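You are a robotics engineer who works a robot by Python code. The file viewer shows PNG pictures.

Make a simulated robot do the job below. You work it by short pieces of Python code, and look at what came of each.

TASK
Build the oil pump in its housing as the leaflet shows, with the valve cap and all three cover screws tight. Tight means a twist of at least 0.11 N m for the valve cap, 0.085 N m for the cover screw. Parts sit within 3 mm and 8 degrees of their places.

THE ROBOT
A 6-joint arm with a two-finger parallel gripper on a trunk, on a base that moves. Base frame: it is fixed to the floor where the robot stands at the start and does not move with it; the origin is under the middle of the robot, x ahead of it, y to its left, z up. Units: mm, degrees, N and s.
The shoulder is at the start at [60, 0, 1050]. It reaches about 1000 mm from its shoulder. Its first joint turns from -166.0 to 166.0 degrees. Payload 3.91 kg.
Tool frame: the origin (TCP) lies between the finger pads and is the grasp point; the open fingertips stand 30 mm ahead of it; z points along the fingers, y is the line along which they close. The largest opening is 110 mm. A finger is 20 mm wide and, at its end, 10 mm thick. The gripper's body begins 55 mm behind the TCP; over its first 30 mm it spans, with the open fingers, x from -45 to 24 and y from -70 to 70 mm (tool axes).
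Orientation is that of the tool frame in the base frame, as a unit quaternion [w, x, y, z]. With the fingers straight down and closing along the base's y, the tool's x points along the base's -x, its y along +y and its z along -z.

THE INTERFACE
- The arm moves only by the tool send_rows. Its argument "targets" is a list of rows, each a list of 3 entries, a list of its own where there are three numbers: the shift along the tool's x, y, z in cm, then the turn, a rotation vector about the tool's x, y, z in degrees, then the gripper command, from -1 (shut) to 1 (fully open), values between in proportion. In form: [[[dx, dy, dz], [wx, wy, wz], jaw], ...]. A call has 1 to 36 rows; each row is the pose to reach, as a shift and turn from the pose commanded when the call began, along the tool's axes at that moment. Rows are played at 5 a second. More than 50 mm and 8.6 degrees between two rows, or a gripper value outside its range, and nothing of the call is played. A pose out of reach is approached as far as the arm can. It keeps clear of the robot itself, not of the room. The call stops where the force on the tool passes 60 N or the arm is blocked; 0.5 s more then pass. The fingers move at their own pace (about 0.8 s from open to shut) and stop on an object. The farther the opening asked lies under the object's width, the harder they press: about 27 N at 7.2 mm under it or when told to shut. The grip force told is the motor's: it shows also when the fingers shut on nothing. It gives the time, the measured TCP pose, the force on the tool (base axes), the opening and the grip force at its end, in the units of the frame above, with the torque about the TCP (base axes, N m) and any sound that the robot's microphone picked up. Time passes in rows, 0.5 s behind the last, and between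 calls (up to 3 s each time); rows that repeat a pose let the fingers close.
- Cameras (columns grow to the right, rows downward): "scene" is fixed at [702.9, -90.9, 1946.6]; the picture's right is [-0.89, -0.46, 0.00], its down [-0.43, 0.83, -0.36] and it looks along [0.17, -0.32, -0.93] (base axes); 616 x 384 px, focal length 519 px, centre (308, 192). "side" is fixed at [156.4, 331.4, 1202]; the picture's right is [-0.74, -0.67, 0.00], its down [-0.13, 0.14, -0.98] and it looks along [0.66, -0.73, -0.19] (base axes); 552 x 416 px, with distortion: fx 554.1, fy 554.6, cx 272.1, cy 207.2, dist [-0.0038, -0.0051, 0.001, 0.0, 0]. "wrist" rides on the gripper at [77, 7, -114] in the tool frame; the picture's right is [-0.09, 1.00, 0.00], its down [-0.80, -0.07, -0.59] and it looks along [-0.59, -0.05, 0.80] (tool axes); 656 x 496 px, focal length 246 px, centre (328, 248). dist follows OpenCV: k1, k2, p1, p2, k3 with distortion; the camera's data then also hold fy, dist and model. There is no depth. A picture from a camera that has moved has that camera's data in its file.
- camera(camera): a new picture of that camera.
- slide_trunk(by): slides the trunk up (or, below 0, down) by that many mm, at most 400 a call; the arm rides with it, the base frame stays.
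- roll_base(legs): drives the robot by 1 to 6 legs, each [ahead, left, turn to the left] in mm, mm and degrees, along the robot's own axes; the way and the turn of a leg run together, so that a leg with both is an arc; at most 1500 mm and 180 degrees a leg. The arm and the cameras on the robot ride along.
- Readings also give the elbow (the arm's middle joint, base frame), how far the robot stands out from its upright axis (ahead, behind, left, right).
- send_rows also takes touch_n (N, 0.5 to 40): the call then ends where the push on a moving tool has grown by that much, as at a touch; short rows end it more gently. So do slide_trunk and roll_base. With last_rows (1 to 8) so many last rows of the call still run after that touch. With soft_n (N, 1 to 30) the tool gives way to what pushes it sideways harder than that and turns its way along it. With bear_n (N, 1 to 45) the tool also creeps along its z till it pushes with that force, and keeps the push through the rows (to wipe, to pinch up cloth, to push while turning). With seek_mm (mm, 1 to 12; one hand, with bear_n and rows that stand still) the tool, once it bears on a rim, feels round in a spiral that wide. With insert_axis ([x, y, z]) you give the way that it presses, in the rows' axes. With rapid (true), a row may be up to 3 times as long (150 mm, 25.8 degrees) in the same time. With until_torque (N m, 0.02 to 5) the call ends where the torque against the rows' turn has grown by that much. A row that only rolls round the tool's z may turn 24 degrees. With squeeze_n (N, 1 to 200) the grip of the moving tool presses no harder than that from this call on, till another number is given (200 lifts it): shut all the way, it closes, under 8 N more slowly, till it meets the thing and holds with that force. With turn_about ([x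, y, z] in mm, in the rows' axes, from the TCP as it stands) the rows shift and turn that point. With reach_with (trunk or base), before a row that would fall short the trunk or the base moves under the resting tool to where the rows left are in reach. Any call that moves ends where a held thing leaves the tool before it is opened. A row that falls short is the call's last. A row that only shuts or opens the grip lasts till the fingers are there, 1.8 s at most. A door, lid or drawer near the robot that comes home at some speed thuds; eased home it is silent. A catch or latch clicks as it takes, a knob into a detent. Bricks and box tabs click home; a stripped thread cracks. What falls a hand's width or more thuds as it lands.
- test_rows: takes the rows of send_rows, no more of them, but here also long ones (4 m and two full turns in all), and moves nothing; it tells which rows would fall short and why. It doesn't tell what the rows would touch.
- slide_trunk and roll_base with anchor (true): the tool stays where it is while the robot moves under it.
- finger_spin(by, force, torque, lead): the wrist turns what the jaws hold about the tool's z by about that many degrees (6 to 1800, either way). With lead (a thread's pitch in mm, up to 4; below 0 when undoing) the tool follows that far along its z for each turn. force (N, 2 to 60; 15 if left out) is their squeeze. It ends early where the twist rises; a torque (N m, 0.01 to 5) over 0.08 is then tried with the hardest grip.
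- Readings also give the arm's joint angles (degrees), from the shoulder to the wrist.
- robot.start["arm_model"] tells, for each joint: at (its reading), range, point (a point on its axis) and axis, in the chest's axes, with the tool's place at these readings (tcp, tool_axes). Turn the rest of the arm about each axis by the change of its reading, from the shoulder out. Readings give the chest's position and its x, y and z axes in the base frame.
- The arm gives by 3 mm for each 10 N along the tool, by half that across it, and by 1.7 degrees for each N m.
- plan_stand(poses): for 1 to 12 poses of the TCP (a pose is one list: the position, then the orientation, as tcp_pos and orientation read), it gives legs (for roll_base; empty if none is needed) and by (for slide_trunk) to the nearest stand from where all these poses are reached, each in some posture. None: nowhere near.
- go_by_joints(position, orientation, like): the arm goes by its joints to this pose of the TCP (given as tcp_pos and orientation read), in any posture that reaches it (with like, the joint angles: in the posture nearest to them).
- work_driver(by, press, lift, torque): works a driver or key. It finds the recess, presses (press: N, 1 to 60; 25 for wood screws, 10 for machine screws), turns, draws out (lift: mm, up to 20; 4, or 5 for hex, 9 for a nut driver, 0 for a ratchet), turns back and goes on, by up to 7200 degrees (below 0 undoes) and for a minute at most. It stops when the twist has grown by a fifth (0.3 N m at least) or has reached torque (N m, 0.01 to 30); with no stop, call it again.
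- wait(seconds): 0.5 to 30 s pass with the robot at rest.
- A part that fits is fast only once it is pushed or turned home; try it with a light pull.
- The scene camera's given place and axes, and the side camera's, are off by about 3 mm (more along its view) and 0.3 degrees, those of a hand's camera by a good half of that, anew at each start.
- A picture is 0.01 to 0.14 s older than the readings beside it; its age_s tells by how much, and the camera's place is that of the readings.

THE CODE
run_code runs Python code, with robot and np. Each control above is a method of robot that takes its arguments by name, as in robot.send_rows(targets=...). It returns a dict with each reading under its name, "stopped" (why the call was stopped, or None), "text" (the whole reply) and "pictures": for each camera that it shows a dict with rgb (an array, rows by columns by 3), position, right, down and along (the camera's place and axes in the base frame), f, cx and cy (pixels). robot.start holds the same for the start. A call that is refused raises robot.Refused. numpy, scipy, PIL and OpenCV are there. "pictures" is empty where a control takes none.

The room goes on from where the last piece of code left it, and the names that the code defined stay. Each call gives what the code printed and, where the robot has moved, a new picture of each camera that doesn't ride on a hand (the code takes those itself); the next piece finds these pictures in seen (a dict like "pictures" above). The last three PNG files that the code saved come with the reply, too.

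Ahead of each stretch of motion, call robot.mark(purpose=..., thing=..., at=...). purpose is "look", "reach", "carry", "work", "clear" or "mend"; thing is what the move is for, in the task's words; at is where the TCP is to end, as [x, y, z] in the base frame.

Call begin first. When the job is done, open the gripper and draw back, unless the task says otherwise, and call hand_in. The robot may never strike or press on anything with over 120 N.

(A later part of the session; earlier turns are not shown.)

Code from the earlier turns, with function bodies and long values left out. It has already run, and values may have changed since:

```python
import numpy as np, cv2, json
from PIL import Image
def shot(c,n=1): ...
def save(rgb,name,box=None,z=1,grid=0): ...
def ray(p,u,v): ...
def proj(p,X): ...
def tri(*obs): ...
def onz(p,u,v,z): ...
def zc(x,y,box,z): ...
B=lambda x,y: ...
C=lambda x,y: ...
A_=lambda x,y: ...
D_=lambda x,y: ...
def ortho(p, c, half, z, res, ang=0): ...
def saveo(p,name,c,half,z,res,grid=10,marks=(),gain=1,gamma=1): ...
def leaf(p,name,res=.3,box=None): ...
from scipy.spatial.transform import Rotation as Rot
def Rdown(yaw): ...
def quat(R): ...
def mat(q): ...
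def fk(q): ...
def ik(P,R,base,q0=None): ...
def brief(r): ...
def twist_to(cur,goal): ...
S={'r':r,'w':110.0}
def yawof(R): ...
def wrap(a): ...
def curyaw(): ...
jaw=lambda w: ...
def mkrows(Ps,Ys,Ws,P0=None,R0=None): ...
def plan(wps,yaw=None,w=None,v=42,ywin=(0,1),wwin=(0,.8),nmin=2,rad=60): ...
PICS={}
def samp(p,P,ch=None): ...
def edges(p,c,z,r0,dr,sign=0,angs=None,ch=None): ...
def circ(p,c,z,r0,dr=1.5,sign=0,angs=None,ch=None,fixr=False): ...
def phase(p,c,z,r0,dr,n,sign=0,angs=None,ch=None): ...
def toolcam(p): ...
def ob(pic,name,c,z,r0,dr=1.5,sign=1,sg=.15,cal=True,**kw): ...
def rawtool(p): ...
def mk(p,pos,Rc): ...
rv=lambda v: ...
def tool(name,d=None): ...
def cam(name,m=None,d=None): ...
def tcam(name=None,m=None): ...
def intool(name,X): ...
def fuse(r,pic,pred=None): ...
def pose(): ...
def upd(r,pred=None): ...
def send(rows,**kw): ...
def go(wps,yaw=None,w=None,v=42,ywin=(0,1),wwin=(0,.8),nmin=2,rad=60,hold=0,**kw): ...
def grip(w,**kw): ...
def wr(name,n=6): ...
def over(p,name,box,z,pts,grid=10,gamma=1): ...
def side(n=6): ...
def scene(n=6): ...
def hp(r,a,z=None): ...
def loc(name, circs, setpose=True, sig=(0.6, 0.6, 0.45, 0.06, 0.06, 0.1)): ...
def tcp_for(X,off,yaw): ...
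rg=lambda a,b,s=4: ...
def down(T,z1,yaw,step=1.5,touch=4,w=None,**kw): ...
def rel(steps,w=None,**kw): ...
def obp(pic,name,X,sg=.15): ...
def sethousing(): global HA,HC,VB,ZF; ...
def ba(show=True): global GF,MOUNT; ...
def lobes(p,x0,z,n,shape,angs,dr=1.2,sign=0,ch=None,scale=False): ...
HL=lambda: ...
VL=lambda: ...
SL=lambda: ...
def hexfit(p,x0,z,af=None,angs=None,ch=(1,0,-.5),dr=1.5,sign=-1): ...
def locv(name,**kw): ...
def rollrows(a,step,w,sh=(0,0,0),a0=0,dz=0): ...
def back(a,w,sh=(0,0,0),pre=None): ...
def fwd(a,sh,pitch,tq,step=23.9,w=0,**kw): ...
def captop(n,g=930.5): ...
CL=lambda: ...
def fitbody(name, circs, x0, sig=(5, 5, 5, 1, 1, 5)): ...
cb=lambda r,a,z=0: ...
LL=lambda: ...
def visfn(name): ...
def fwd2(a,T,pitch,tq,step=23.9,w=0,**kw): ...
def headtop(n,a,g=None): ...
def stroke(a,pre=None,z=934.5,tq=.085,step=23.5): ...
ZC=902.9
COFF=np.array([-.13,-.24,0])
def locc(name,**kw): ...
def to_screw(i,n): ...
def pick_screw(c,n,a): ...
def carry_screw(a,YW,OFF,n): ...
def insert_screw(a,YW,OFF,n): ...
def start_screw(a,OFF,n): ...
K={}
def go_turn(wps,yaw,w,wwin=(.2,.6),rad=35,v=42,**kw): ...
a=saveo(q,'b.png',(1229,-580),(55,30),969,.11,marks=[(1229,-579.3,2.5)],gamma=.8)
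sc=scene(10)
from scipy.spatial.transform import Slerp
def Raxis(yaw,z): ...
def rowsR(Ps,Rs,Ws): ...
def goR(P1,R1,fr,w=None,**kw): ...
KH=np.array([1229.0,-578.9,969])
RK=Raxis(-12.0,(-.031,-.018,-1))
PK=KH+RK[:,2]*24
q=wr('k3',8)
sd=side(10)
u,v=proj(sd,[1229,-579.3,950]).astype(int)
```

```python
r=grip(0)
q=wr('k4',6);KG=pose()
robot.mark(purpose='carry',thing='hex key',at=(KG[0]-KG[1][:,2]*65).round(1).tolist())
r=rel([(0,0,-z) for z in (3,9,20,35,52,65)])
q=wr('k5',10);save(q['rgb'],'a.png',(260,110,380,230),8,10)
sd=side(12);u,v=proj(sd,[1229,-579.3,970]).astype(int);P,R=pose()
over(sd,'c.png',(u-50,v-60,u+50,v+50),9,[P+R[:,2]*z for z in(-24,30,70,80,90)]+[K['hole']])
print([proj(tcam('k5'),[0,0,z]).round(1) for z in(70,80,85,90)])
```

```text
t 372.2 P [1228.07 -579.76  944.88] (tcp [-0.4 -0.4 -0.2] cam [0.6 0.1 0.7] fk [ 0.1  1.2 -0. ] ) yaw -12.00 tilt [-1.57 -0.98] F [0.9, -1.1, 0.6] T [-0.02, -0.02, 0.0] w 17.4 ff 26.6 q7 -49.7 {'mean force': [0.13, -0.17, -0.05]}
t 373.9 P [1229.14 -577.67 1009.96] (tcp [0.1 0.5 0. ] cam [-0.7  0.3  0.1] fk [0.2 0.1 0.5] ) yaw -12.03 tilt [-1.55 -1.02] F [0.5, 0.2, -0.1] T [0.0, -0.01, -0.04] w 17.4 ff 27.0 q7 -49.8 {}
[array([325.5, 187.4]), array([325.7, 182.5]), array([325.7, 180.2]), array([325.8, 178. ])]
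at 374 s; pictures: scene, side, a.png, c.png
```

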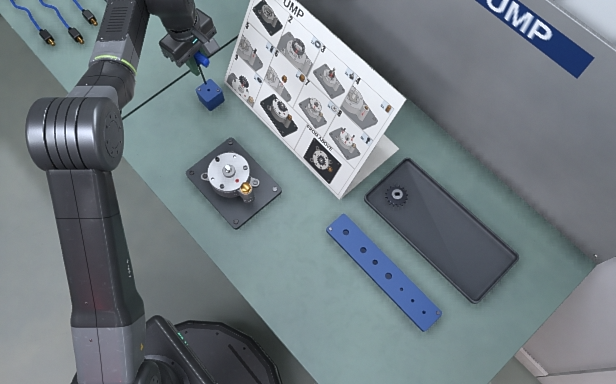

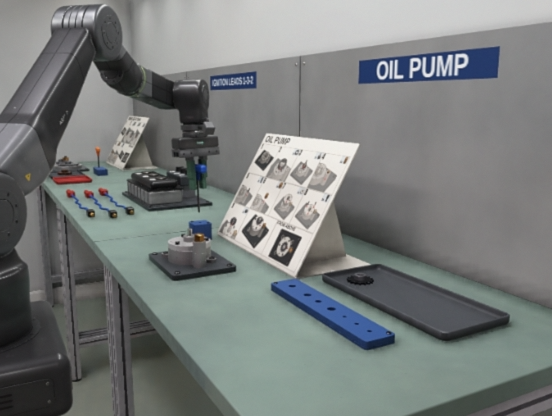

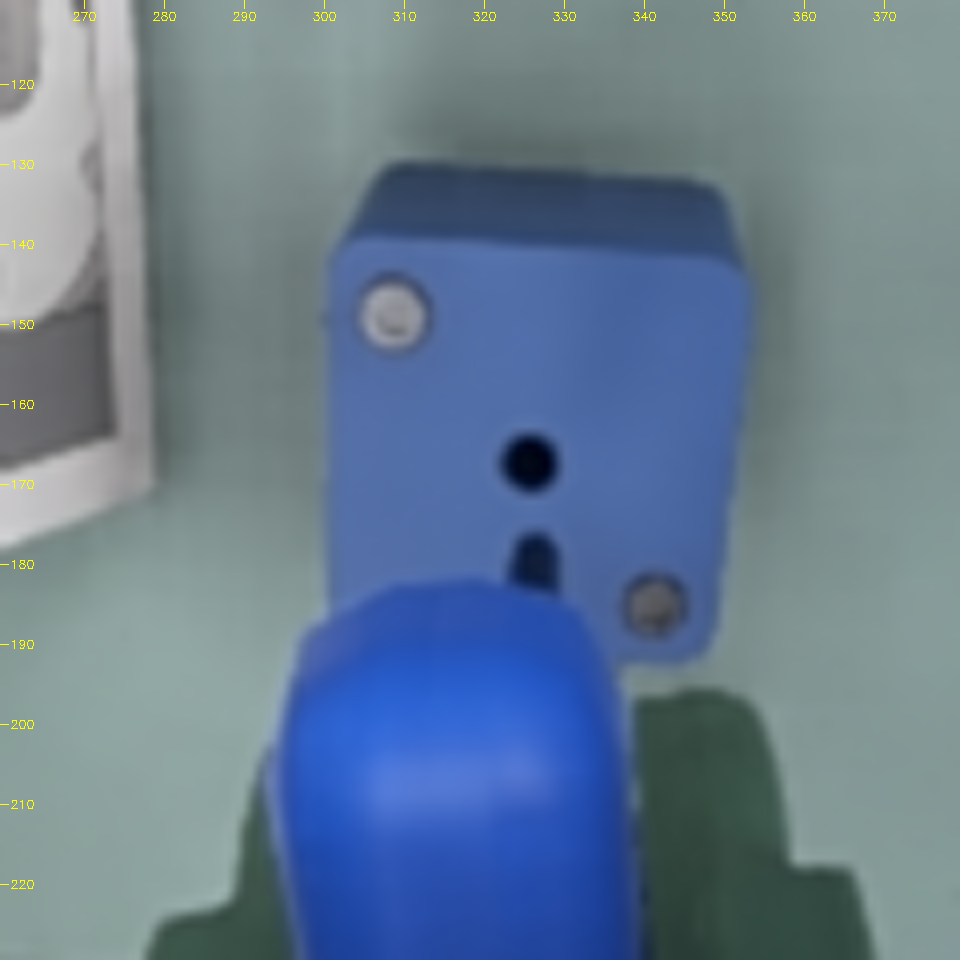

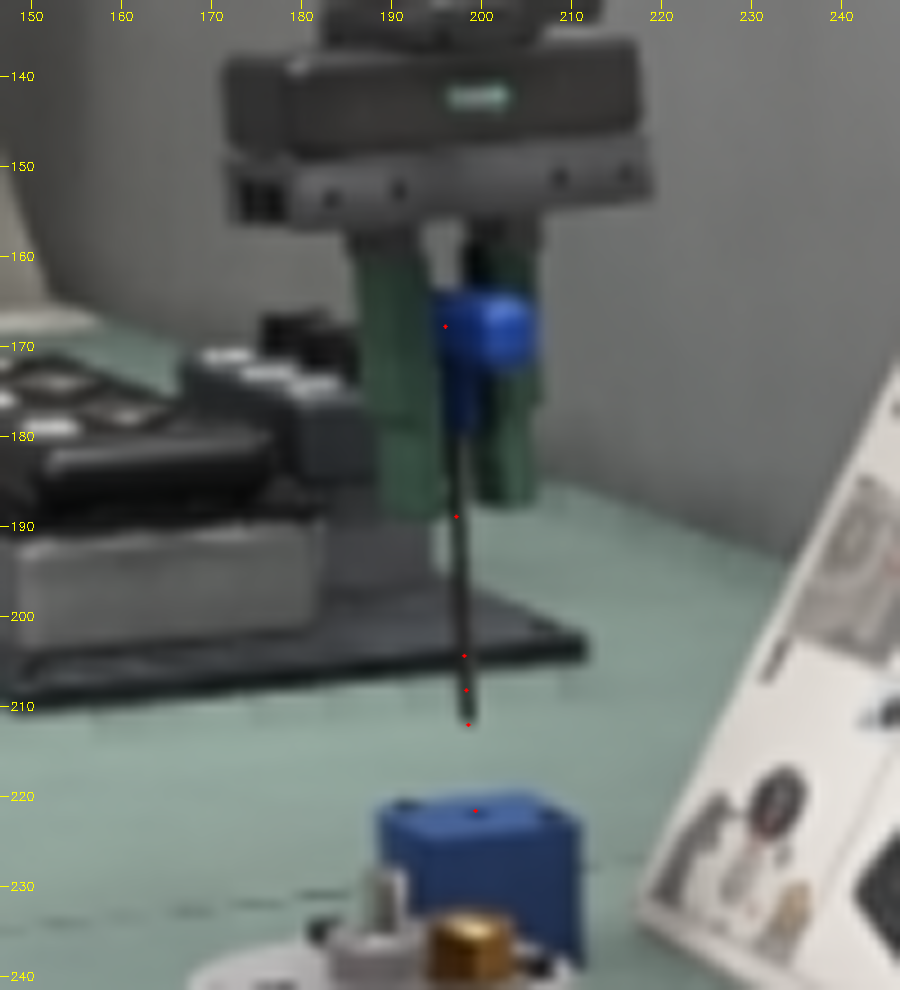

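```python
q=cam('k5');print('hole',onz(q,325.7,167.4,894.8));K['hole5']=onz(q,325.7,167.4,894.8)
TIP=onz(tcam('k5'),326.4,178.7,90);print('tip',TIP)
SCR={a:hp(37.9,a+.2,ZC+5)+COFF for a in(180,60,-60)};print(SCR)
T=tcp_for(SCR[180]+[0,0,20],TIP,30)
robot.mark(purpose='carry',thing='hex key',at=(T-[0,0,16]).round(1).tolist())
r=goR(T,Rdown(30),[.05,.17,.32,.47,.62,.77,.9,.97,1])
q=wr('k6',10);over(q,'a.png',(285,130,365,210),12,[SCR[180],pose()[0]+pose()[1]@TIP])
saveo(q,'b.png',SCR[180],(14,14),ZC+5,.035,grid=2,marks=[(*SCR[180][:2],4.75),(*SCR[180][:2],2.3)],gamma=.6)
```

```text
hole [1225.33118763 -579.83981309  894.8       ]
tip [-0.64306768  0.47162648 90.        ]
{180: array([1108.47527484, -430.97755487,  907.9       ]), 60: array([1043.83709242, -442.4289903 ,  907.9       ]), -60: array([1066.23894964, -380.72496456,  907.9       ])}
t 376.2 P [1108.24 -432.72 1019.06] (tcp [0.6 0.4 0. ] cam [-0.7 -0.7  0.1] fk [ 1.8  0.6 -0.4] ) yaw 30.08 tilt [-0.25  0.08] F [-0.2, -0.1, -0.8] T [-0.04, -0.03, 0.02] w 17.4 ff 27.3 q7 -97.2 {}
at 376 s; pictures: scene, side, a.png, b.png
```

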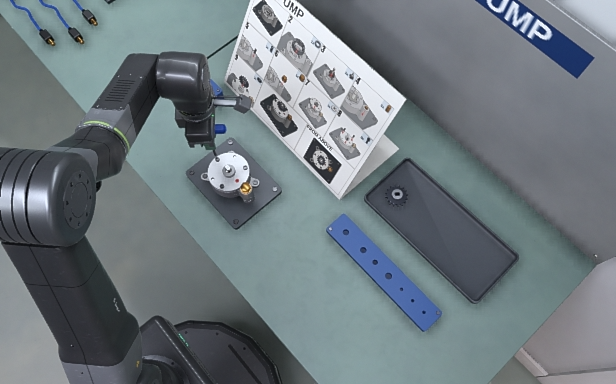

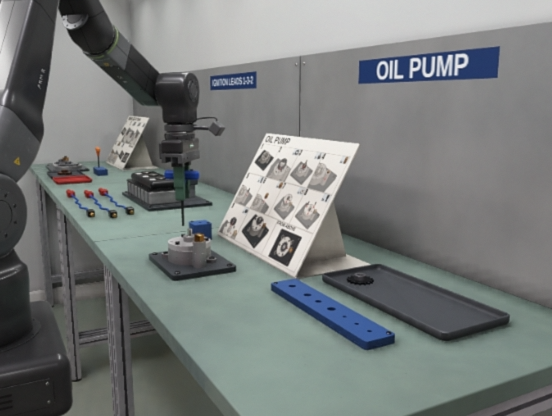

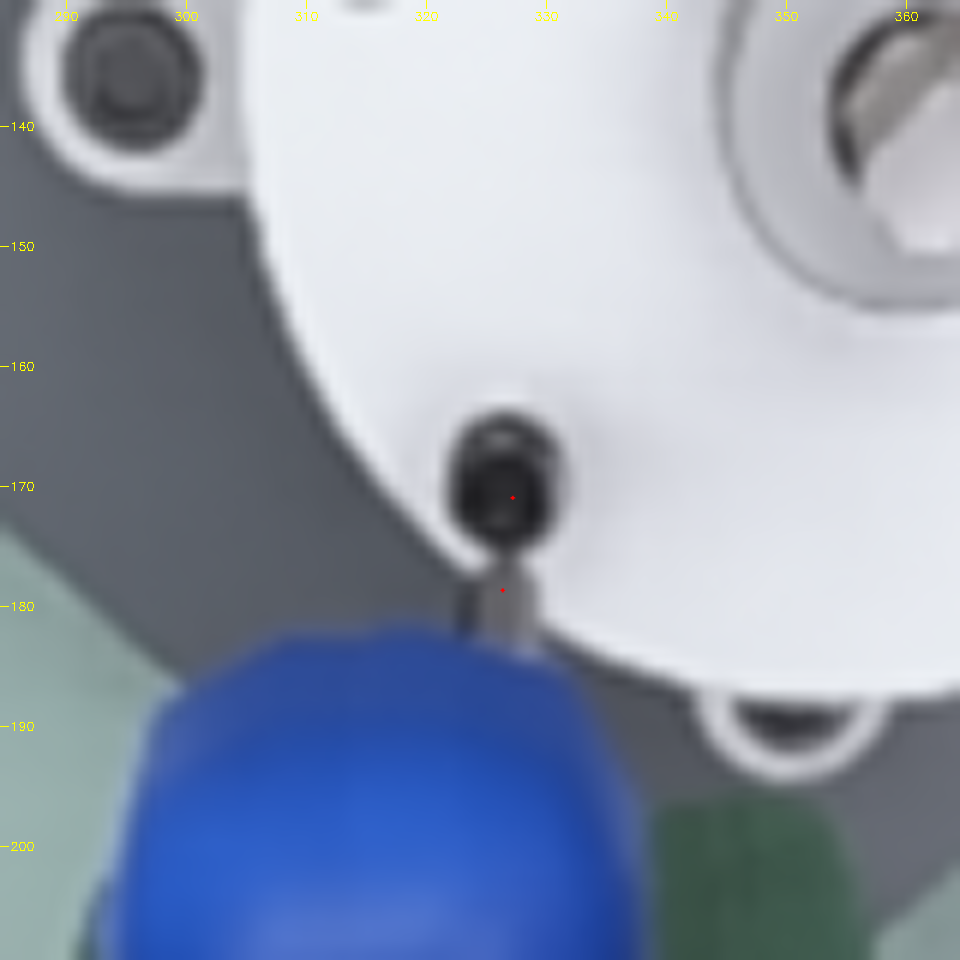

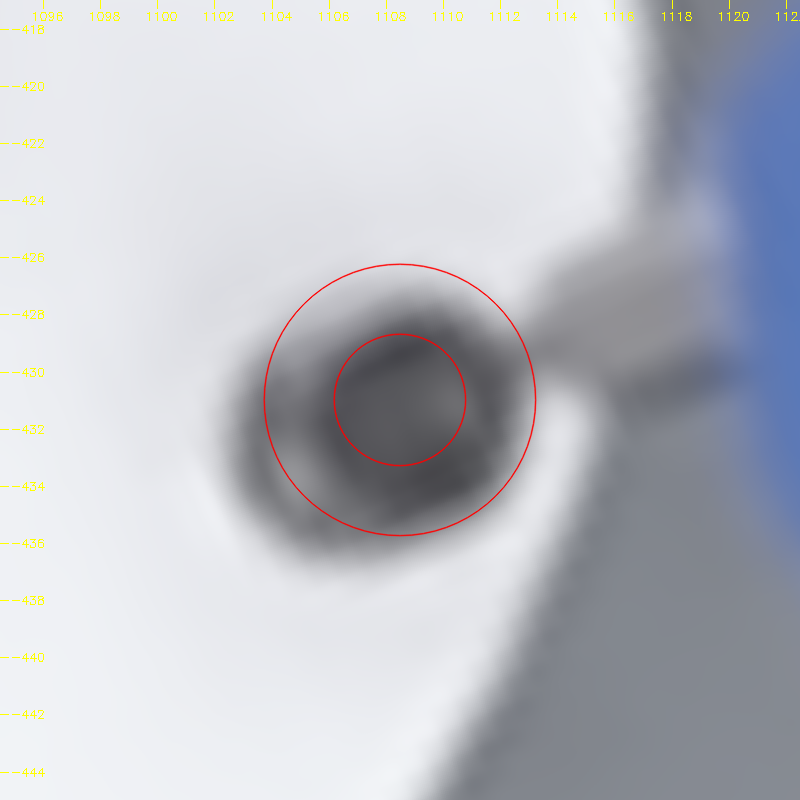

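```python
save(q['rgb'],'a.png',(240,50,460,230),4.5,20)
```

```text
at 376 s; pictures: a.png
```

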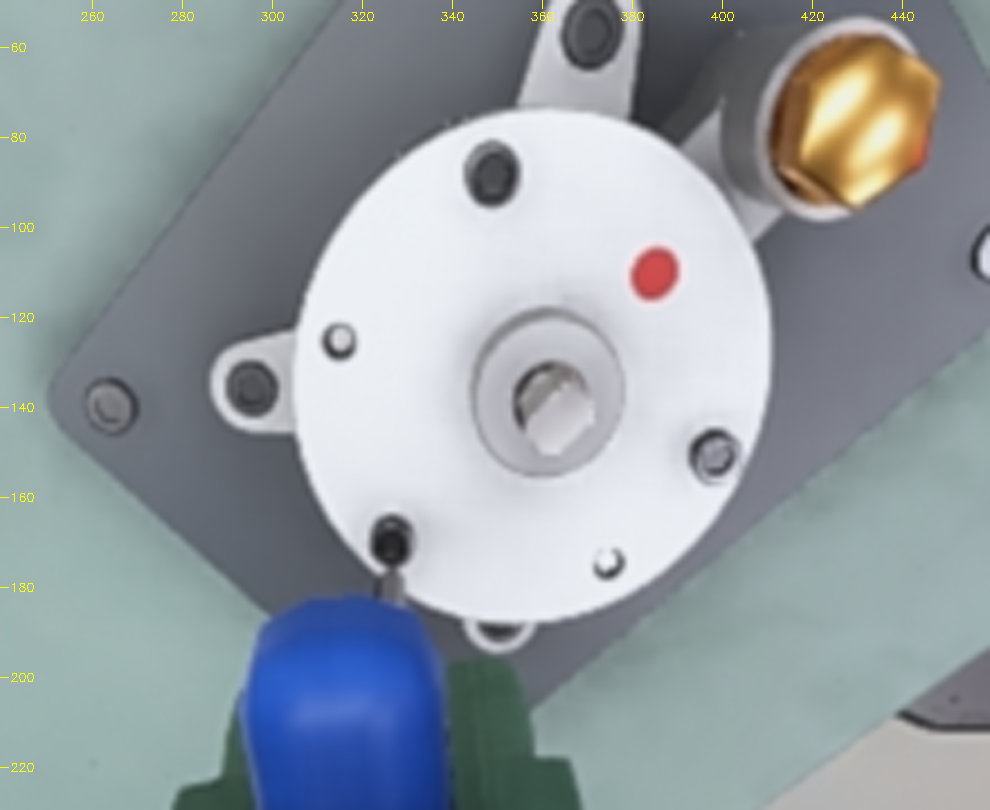

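```python
_visfn=visfn;KEYIN=True
def visfn(name):
    f=_visfn(name);q=cam(name)
    def vis(X,m=1.5):
        u,v=proj(q,X)
        if KEYIN and ((288<u<342 and v>178) or (318<u<334 and v>172)): return False
        return f(X,m)
    return vis
q=locc('k6');P,R=pose();print('tip',P+R@TIP-SCR[180])
T=tcp_for(SCR[180]+[0,0,4.5],TIP,30)
r=goR(T,Rdown(30),[.45,.85,1])
wr('k7',10);q=locc('k7');P,R=pose();print('tip',P+R@TIP-SCR[180])
over(q,'a.png',(305,155,345,195),22,[SCR[180],P+R@TIP])
sd=side(12);u,v=proj(sd,SCR[180]).astype(int)
over(sd,'c.png',(u-25,v-30,u+25,v+15),18,[SCR[180],P+R@TIP])
```

```text
loc k6 [ 0.36  0.94 -0.94 -0.01 -0.01  0.05] dr [0.01 0.   0.01 0.  ] res [0.03, 0.05, 0.06, 0.05] -> [1108.59 -431.77 1018.12]
tip [ 0.05381078  0.04501432 20.21708547]
t 377.1 P [1108.12 -432.04 1002.15] (tcp [-0.  -0.3 -0.1] cam [-0.  -0.4 -0.4] fk [ 0.8  0.3 -0.6] ) yaw 29.99 tilt [-0.17  0.1 ] F [0.1, 0.1, -0.8] T [0.0, -0.02, -0.01] w 17.4 ff 26.9 q7 -97.2 {}
loc k7 [-0.24  0.31 -0.18 -0.    0.    0.12] dr [-0.    0.02  0.01] res [0.05, 0.07, 0.05] -> [1107.88 -431.73 1001.97]
tip [-0.54288827  0.12056869  4.07063836]
at 377 s; pictures: scene, side, a.png, c.png
```

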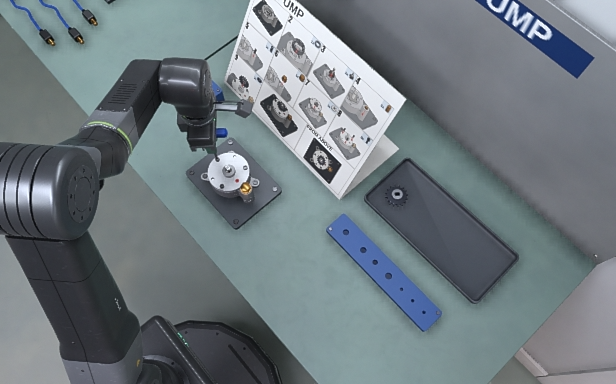

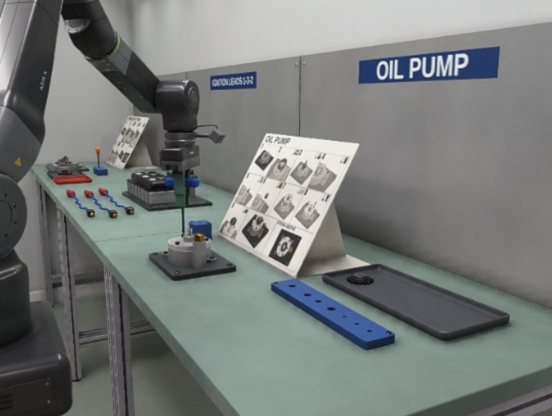

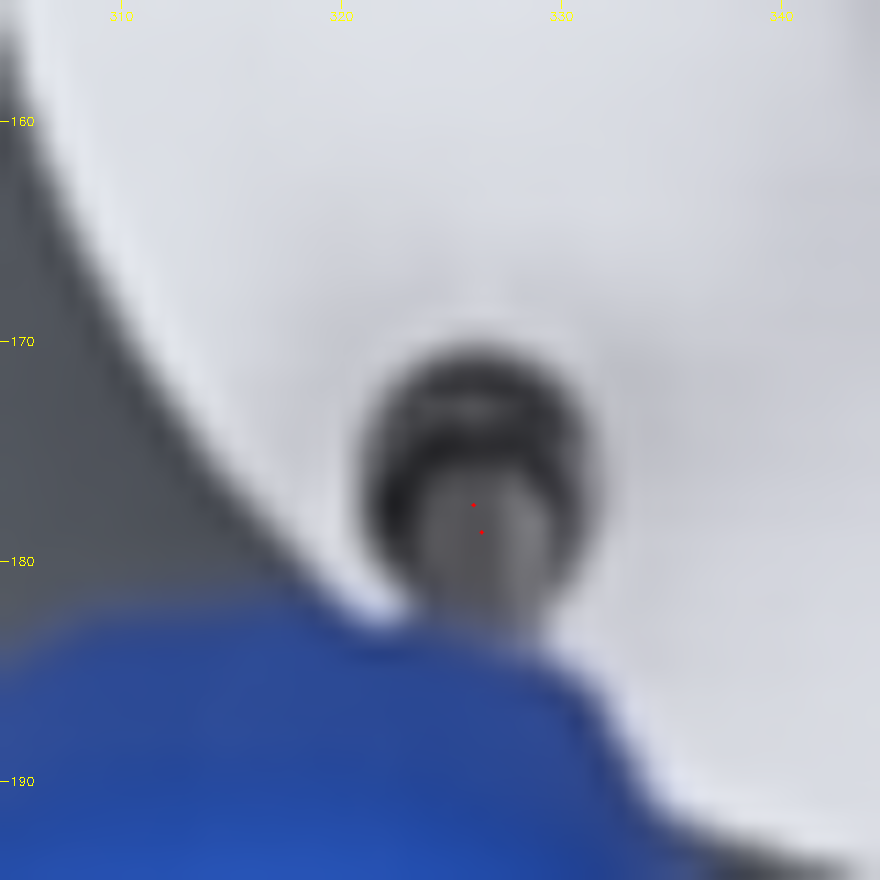

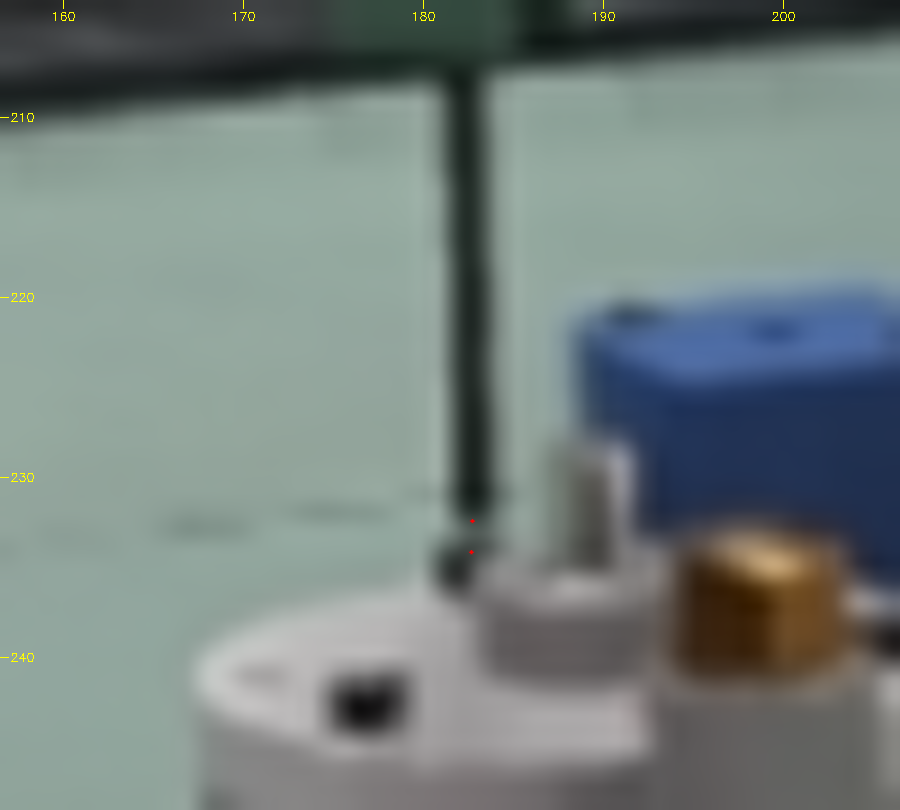

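```python
robot.mark(purpose='work',thing='cover screw',at=(pose()[0]-[0,0,7]).round(1).tolist())
r=robot.work_driver(by=720,press=10,lift=5,torque=0.18);print(r['text']);upd(r)
wr('k8',10);q=locc('k8');P,R=pose();print('tip',P+R@TIP-SCR[180])
over(q,'a.png',(285,135,365,215),11,[SCR[180],P+R@TIP])
sd=side(12);u,v=proj(sd,SCR[180]).astype(int)
over(sd,'c.png',(u-40,v-65,u+40,v+15),11,[SCR[180],P+R@TIP])
```

```text
time_s: 395.3
tcp_pos: [1109.2, -431.6, 994.9]
orientation: [-0.008, 0.142, 0.99, 0.003]
contact_force: [0.1, 0.0, -0.4]
ft_torque: [0.04, -0.01, 0.0]
grip_width: 17.4
finger_force: 27.0
joint angles: [-43.9, 36.7, 0.0, 83.3, -0.6, 60.6, -50.4]
elbow: [1055.0, -141.8, 1424.4]
trunk travel left (down, up): [-465.0, 75.0]
robot x, y, heading: [996.8, 113.9, -111.1]
stands out: [527.0, 280.0, 408.0, 280.0]
chest position: [996.7, 112.7, 1049.1]
chest axes: [[-0.3562, -0.9344, -0.0008], [0.9344, -0.3562, -0.0011], [0.0008, -0.0012, 1.0]]
turned: 20.0
stopped: the twist has grown
t 395.3 P [1108.94 -431.74  995.84] (tcp [ 0.3  0.1 -0.9] cam [-0.3 -0.2  1.2] fk [ 1.2  0.6 -0.2] ) yaw -16.33 tilt [-0.77  0.4 ] F [0.1, 0.0, -0.4] T [0.04, -0.01, 0.0] w 17.4 ff 27.0 q7 -50.4 {'stopped': 'the twist has grown', 'turned': 20.0}
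loc k8 [ 0.08  0.08 -0.06  0.01 -0.01  0.08] dr [-0.01  0.04 -0.    0.  ] res [0.04, 0.06, 0.1, 0.05] -> [1109.02 -431.66  995.78]
tip [ 0.08744416  0.23187544 -2.11655009]
at 395 s; pictures: scene, side, a.png, c.png
```

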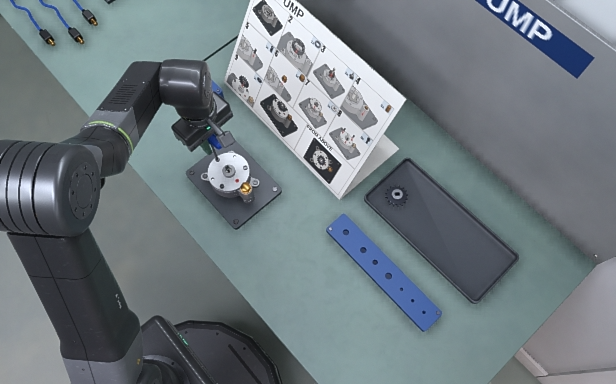

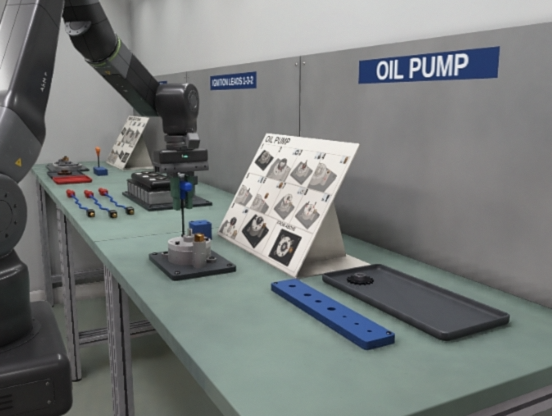

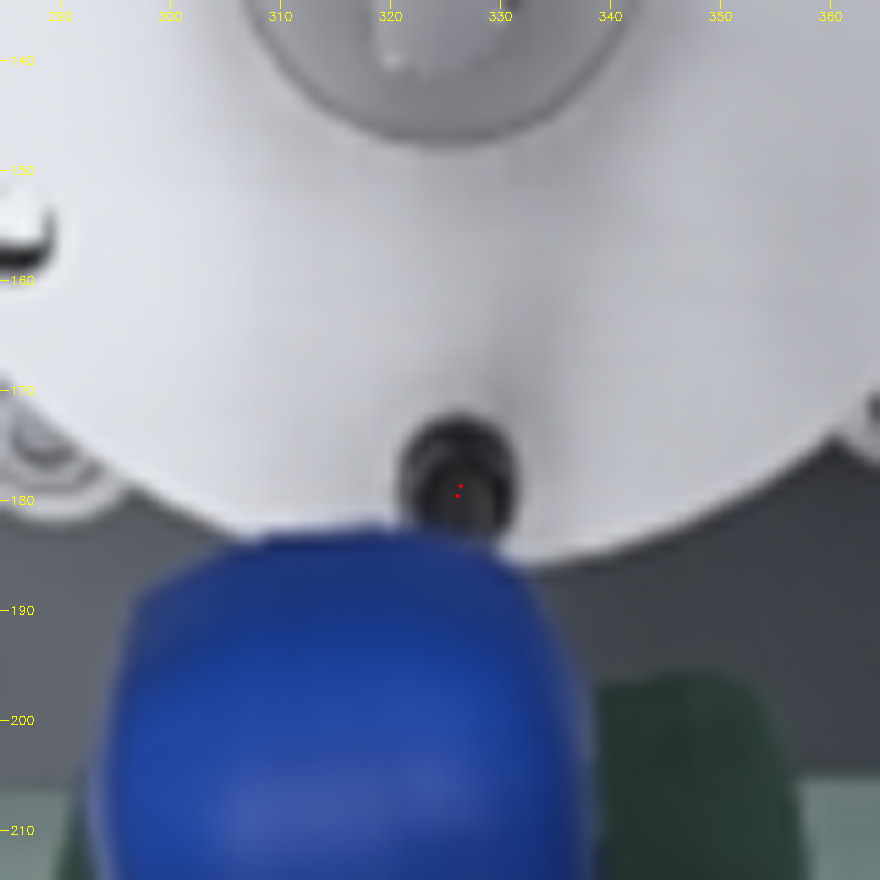

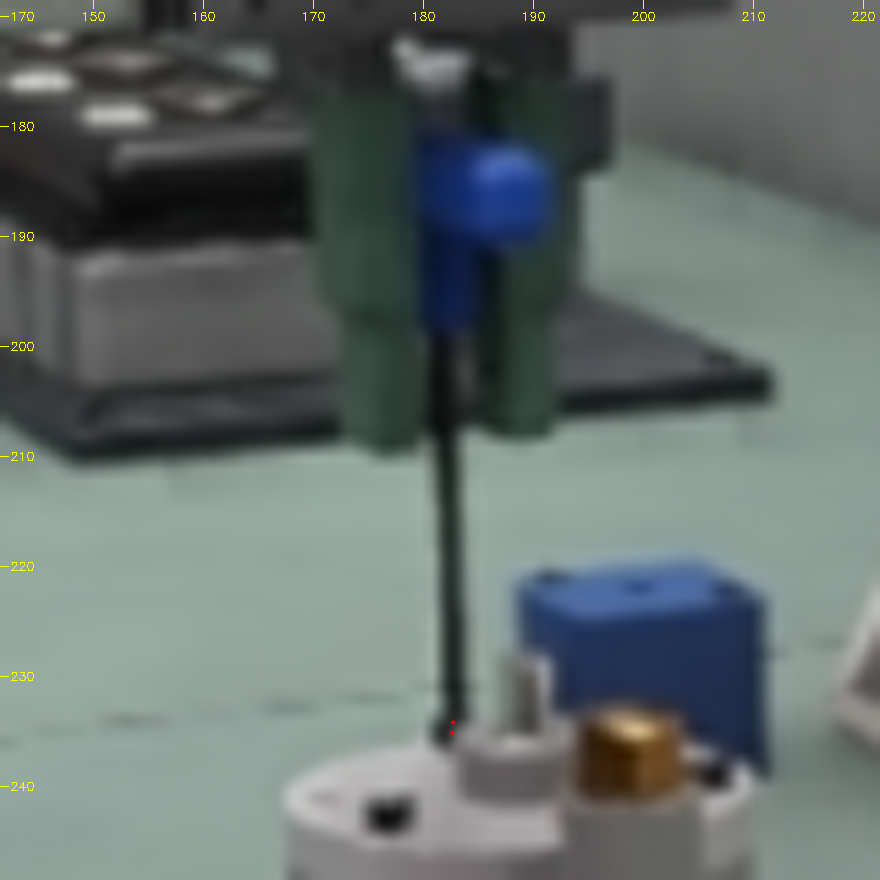

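```python
r=send(rollrows(18,1.2,0),turn_about=TIP.tolist(),until_torque=0.15)
```

```text
t 396.9 P [1108.7  -431.78  995.12] (tcp [ 0.2  0.1 -0.2] cam [-0.3 -0.1  0.3] fk [1.4 0.1 0.5] ) yaw -21.81 tilt [-0.64  0.56] F [0.1, -0.4, -1.4] T [0.04, 0.02, 0.06] w 17.4 ff 26.8 q7 -45.1 {'stopped': 'stopped in row 7: the torque grew by the amount asked; the commanded pose is now the measured one', 'stopped in row 7': 'the torque grew by the amount asked; the commanded pose is now the measured one'}
at 397 s; pictures: scene, side
```

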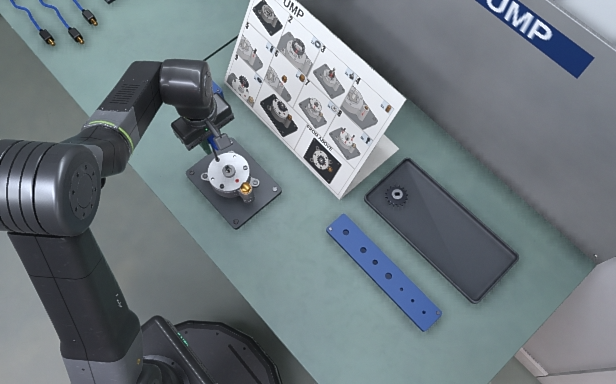

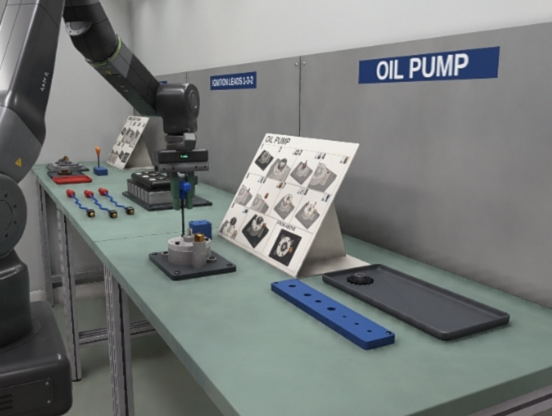

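```python
r=send([[[0,0,0],[0,0,a],-1] for a in(.8,1.6,1.6)],turn_about=TIP.tolist());print(r['text'])
```

```text
t 397.7 P [1108.12 -431.89  995.52] (tcp [-1.1 -0.1  0.9] cam [ 0.  -0.1 -0.1] fk [0.8 0.  0.1] ) yaw -23.24 tilt [-0.36  0.47] F [1.8, 1.4, -1.9] T [0.08, -0.14, 0.27] w 17.4 ff 27.7 q7 -44.3 {}
time_s: 397.7
tcp_pos: [1107.0, -432.0, 996.4]
orientation: [-0.001, 0.2, 0.98, 0.003]
contact_force: [1.8, 1.4, -1.9]
ft_torque: [0.08, -0.14, 0.27]
grip_width: 17.4
finger_force: 27.7
joint angles: [-43.5, 36.7, 0.0, 83.2, 0.0, 60.5, -44.3]
elbow: [1055.3, -142.2, 1425.1]
joints allow a turn about the tool's z of: [210.0, -130.0]
trunk travel left (down, up): [-465.0, 75.0]
robot x, y, heading: [996.8, 113.9, -111.1]
stands out: [527.0, 280.0, 405.0, 280.0]
chest position: [996.8, 112.9, 1049.2]
chest axes: [[-0.3561, -0.9345, -0.0006], [0.9345, -0.3561, -0.0012], [0.0009, -0.001, 1.0]]
at 398 s; pictures: scene, side
```

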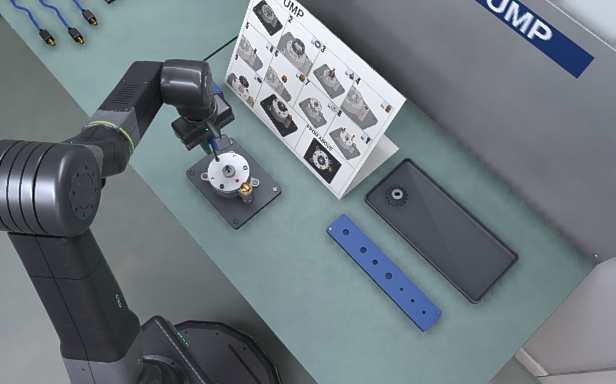

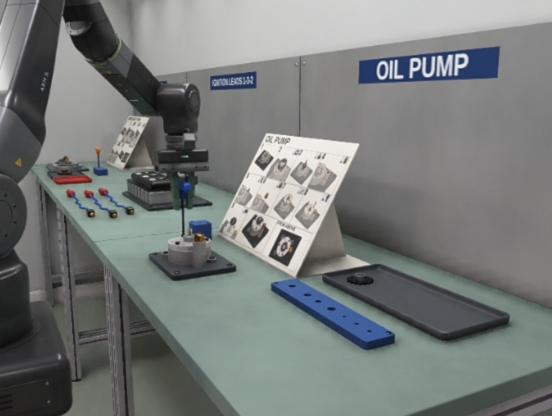

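```python
def nextscrew(a,yaw,h=6):
    T=tcp_for(SCR[a]+[0,0,h],TIP,yaw)
    robot.mark(purpose='carry',thing='hex key',at=T.round(1).tolist())
    P0,R0=pose();R1=R0@rv([0,0,-3]);X0=P0+R0@TIP;X1=SCR[a]+[0,0,h]
    Xs=[X0,X0+[0,0,3],X0+[0,0,9]];Rs=[R1]*3
    sl=Slerp([0,1],Rot.from_matrix([R1,Rdown(yaw)]));n=max(7,int(np.ceil(abs(yaw-yawof(R1))/8)))
    for i in range(1,n+1):
        f=i/n;s=f*f*(3-2*f);X=X0+(X1-X0)*s;X[2]=ZC+5+11+7*np.sin(np.pi*f);Xs.append(X);Rs.append(sl(f).as_matrix())
    Xs.append(X1);Rs.append(Rdown(yaw))
    return send(rowsR([X-R@TIP for X,R in zip(Xs,Rs)],Rs,[0]*len(Xs)))
def chk(n,a):
    wr(n,10);q=locc(n);P,R=pose();print('tip',(P+R@TIP-SCR[a]).round(2))
    over(q,'a.png',(300,150,350,200),17,[SCR[a],P+R@TIP])
    sd=side(12);u,v=proj(sd,SCR[a]).astype(int)
    over(sd,'c.png',(u-30,v-45,u+30,v+15),14,[SCR[a],P+R@TIP])
r=nextscrew(60,35);chk('k9',60)
```

```text
t 400.2 P [1043.62 -443.74 1003.93] (tcp [-0.   0.2  0.1] cam [ 0.  -0.5 -0.1] fk [1.5 0.4 0.1] ) yaw 34.58 tilt [-0.2   0.11] F [0.4, -0.1, -0.4] T [0.0, -0.02, 0.0] w 17.4 ff 27.0 q7 -109.0 {}
loc k9 [ 0.14  0.72 -0.41  0.    0.   -0.  ] dr [ 0.05  0.03 -0.02] res [0.05, 0.07, 0.06] -> [1043.75 -443.03 1003.52]
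tip [-0.15  0.33  5.62]
at 400 s; pictures: scene, side, a.png, c.png
```

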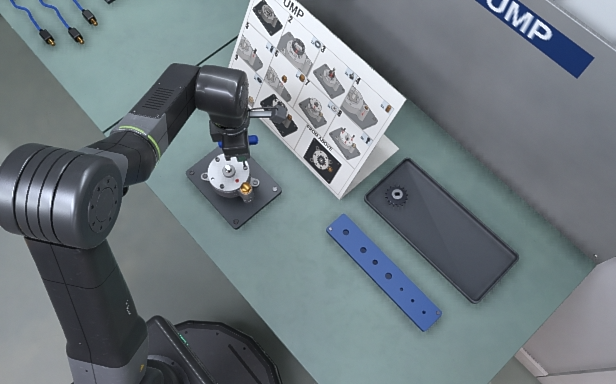

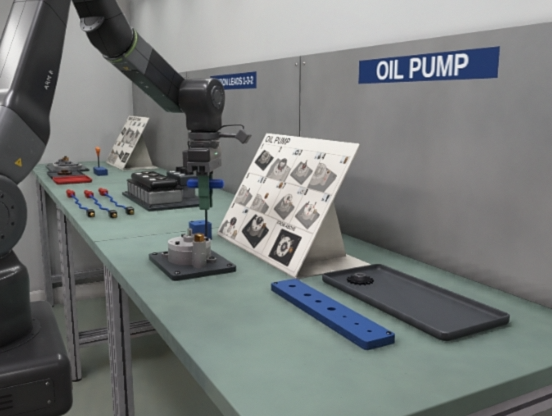

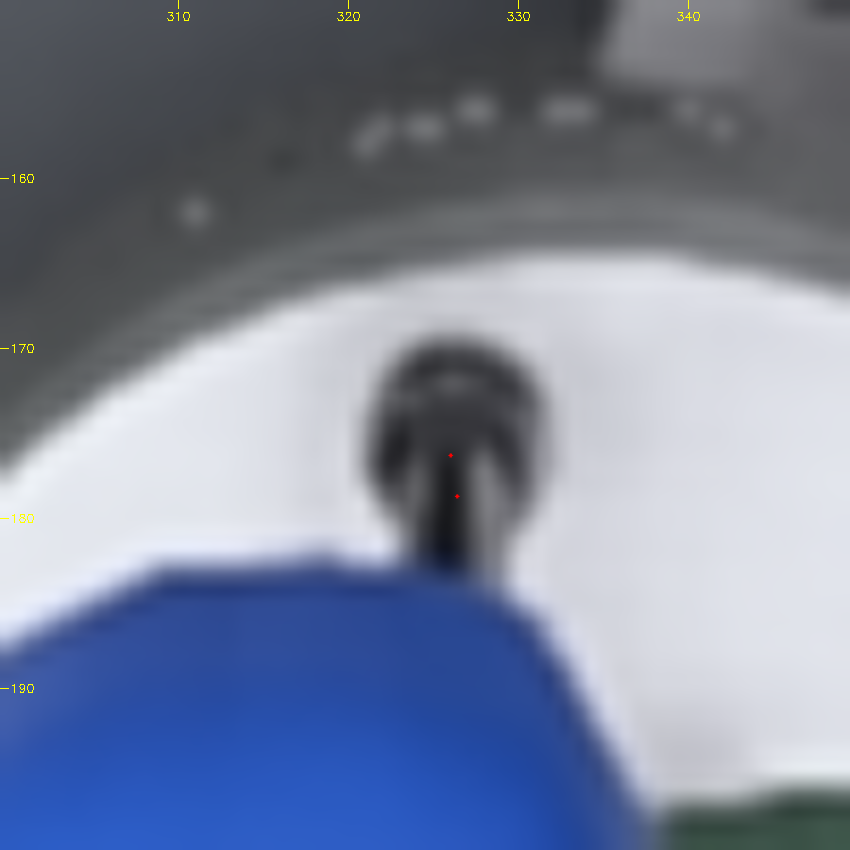

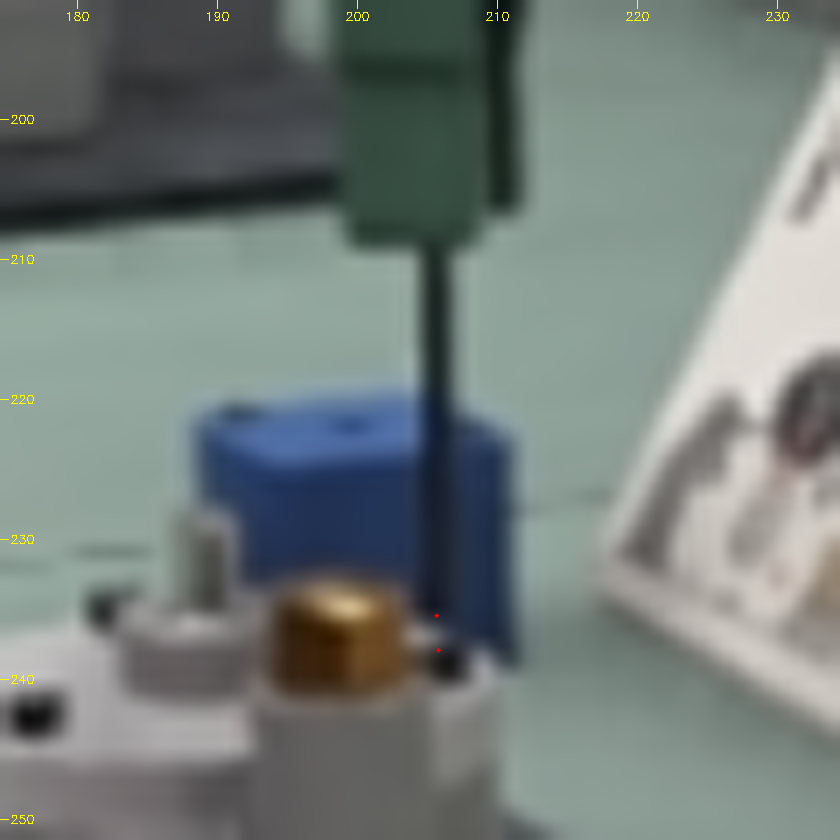

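```python
robot.mark(purpose='work',thing='cover screw',at=(pose()[0]-[0,0,8]).round(1).tolist())
r=robot.work_driver(by=720,press=10,lift=5,torque=0.17);upd(r);print(r['text'][-160:]);chk('k10',60)
```

```text
t 419.6 P [1043.89 -442.68  996.29] (tcp [ 0.3 -0.1  0.4] cam [-0.4  0.2 -0.5] fk [ 0.9  0.3 -1.1] ) yaw -17.32 tilt [-0.84  0.32] F [-0.8, 1.5, 3.1] T [0.15, 0.07, 0.02] w 17.4 ff 26.4 q7 -56.6 {'stopped': 'the twist has grown', 'turned': 4.0}
n: [996.4, 113.0, 1049.1]
chest axes: [[-0.3562, -0.9344, -0.0007], [0.9344, -0.3562, -0.0008], [0.0005, -0.0009, 1.0]]
turned: 4.0
stopped: the twist has grown
loc k10 [ 0.62 -0.1  -1.07 -0.   -0.    0.03] dr [ 0.02 -0.  ] res [0.07, 0.05] -> [1044.51 -442.77  995.22]
tip [ 0.11  0.41 -2.68]
at 420 s; pictures: scene, side, a.png, c.png
```

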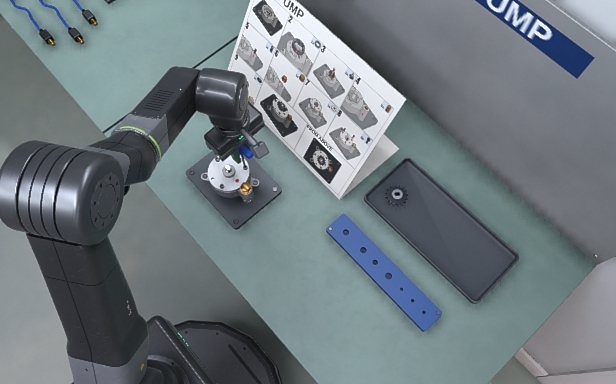

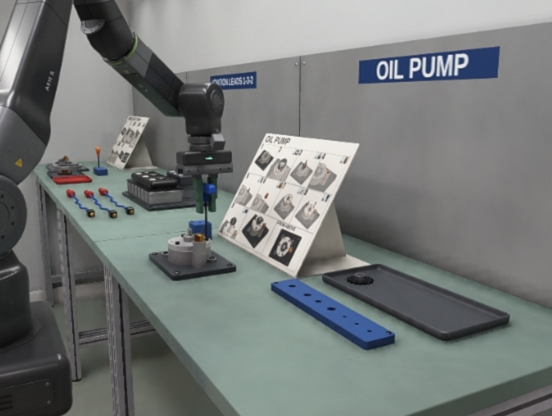

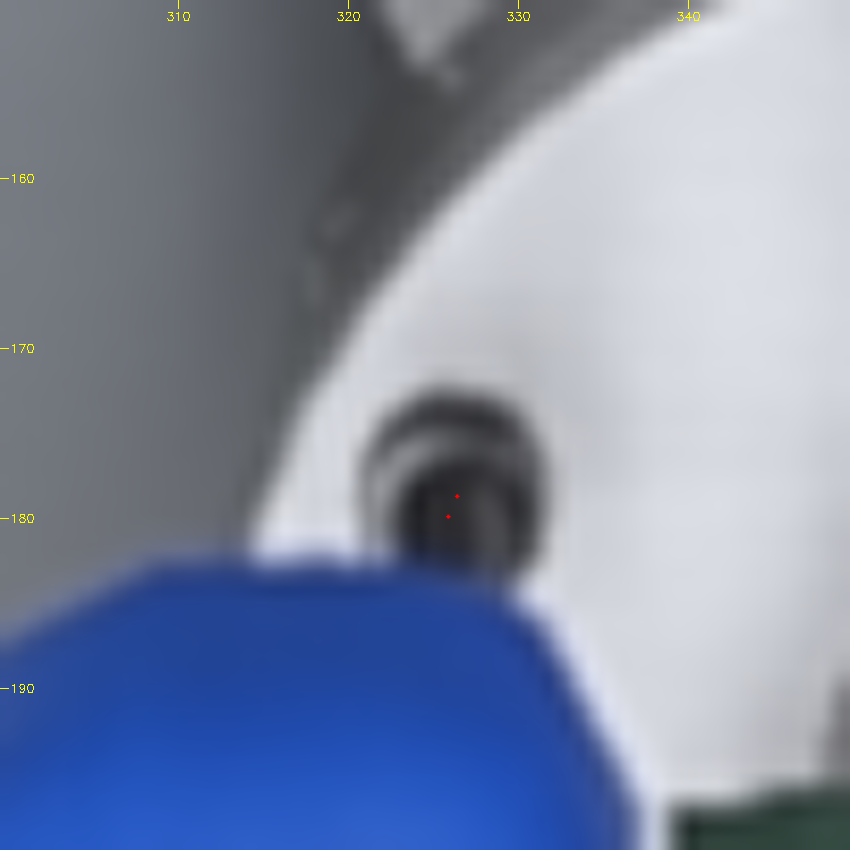

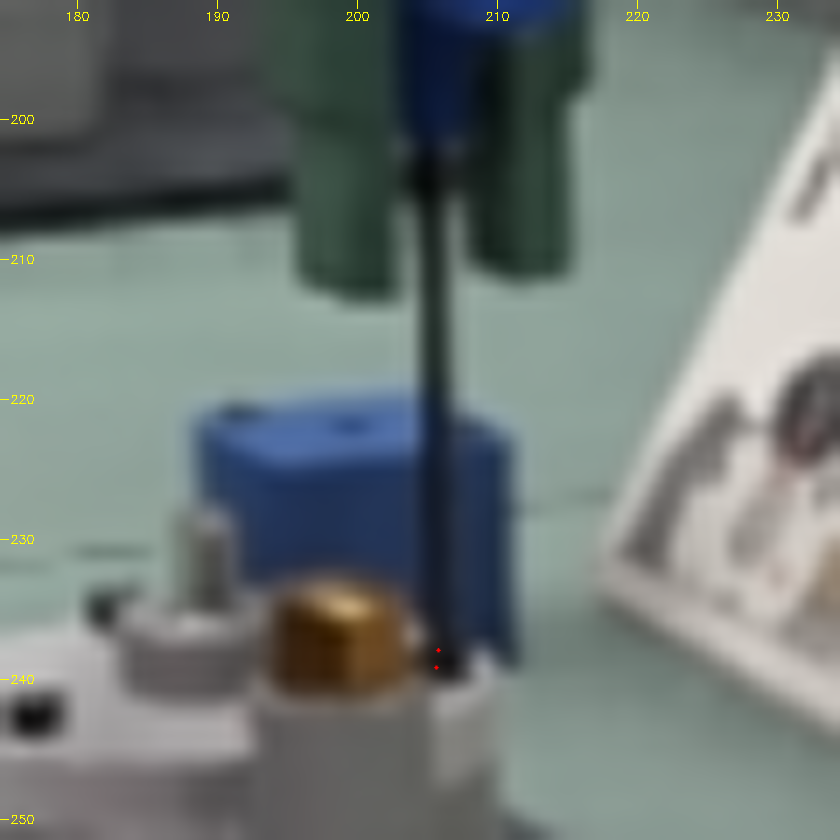

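```python
r=send(rollrows(24,1.2,0),turn_about=TIP.tolist(),until_torque=0.16)
if r['stopped'] and r['ft_torque'][2]<.13: r=send([[[0,0,0],[0,0,a],-1] for a in(.5,1,1)],turn_about=TIP.tolist())
```

```text
t 421.1 P [1044.06 -442.89  996.25] (tcp [0.  0.1 0.5] cam [-0.1 -0.1 -0.6] fk [ 1.2  0.3 -0.3] ) yaw -21.60 tilt [-0.7   0.35] F [-0.5, 0.8, -0.2] T [0.04, -0.04, 0.03] w 17.4 ff 26.8 q7 -52.5 {'stopped': 'stopped in row 6: the torque grew by the amount asked; the commanded pose is now the measured one', 'stopped in row 6': 'the torque grew by the amount asked; the commanded pose is now the measured one'}
t 421.8 P [1043.98 -442.77  996.03] (tcp [-0.1  0.3  0.6] cam [-0.1 -0.1 -1.3] fk [ 1.3  0.6 -0.3] ) yaw -22.49 tilt [-0.66  0.26] F [-0.3, 0.6, 0.7] T [0.03, -0.06, 0.18] w 17.4 ff 27.0 q7 -51.7 {}
at 422 s; pictures: scene, side
```

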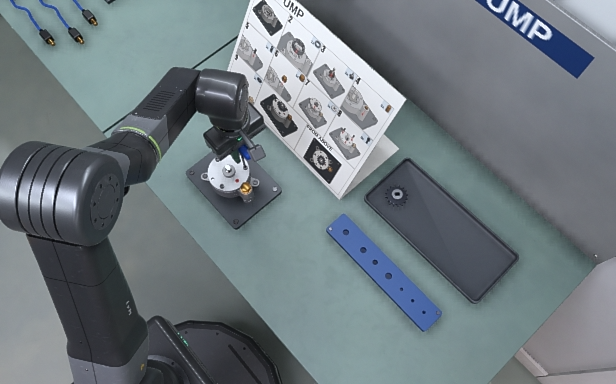

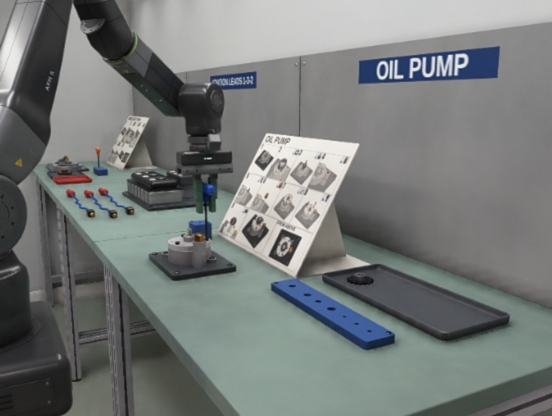

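```python
r=nextscrew(-60,40);chk('k11',-60)
```

```text
t 424.5 P [1066.55 -382.38 1004.46] (tcp [-0.   0.2 -0.2] cam [ 0.2 -0.5  0.4] fk [ 0.8  1.1 -1.3] ) yaw 39.84 tilt [-0.09  0.11] F [-0.3, -0.5, -0.7] T [-0.01, -0.01, -0.01] w 17.4 ff 27.3 q7 -109.6 {}
loc k11 [-0.09  0.96 -0.96 -0.01 -0.    0.1 ] dr [ 0.02 -0.01  0.01  0.01] res [0.08, 0.06, 0.09, 0.06] -> [1066.46 -381.42 1003.49]
tip [0.28 0.24 5.6 ]
at 425 s; pictures: scene, side, a.png, c.png
```

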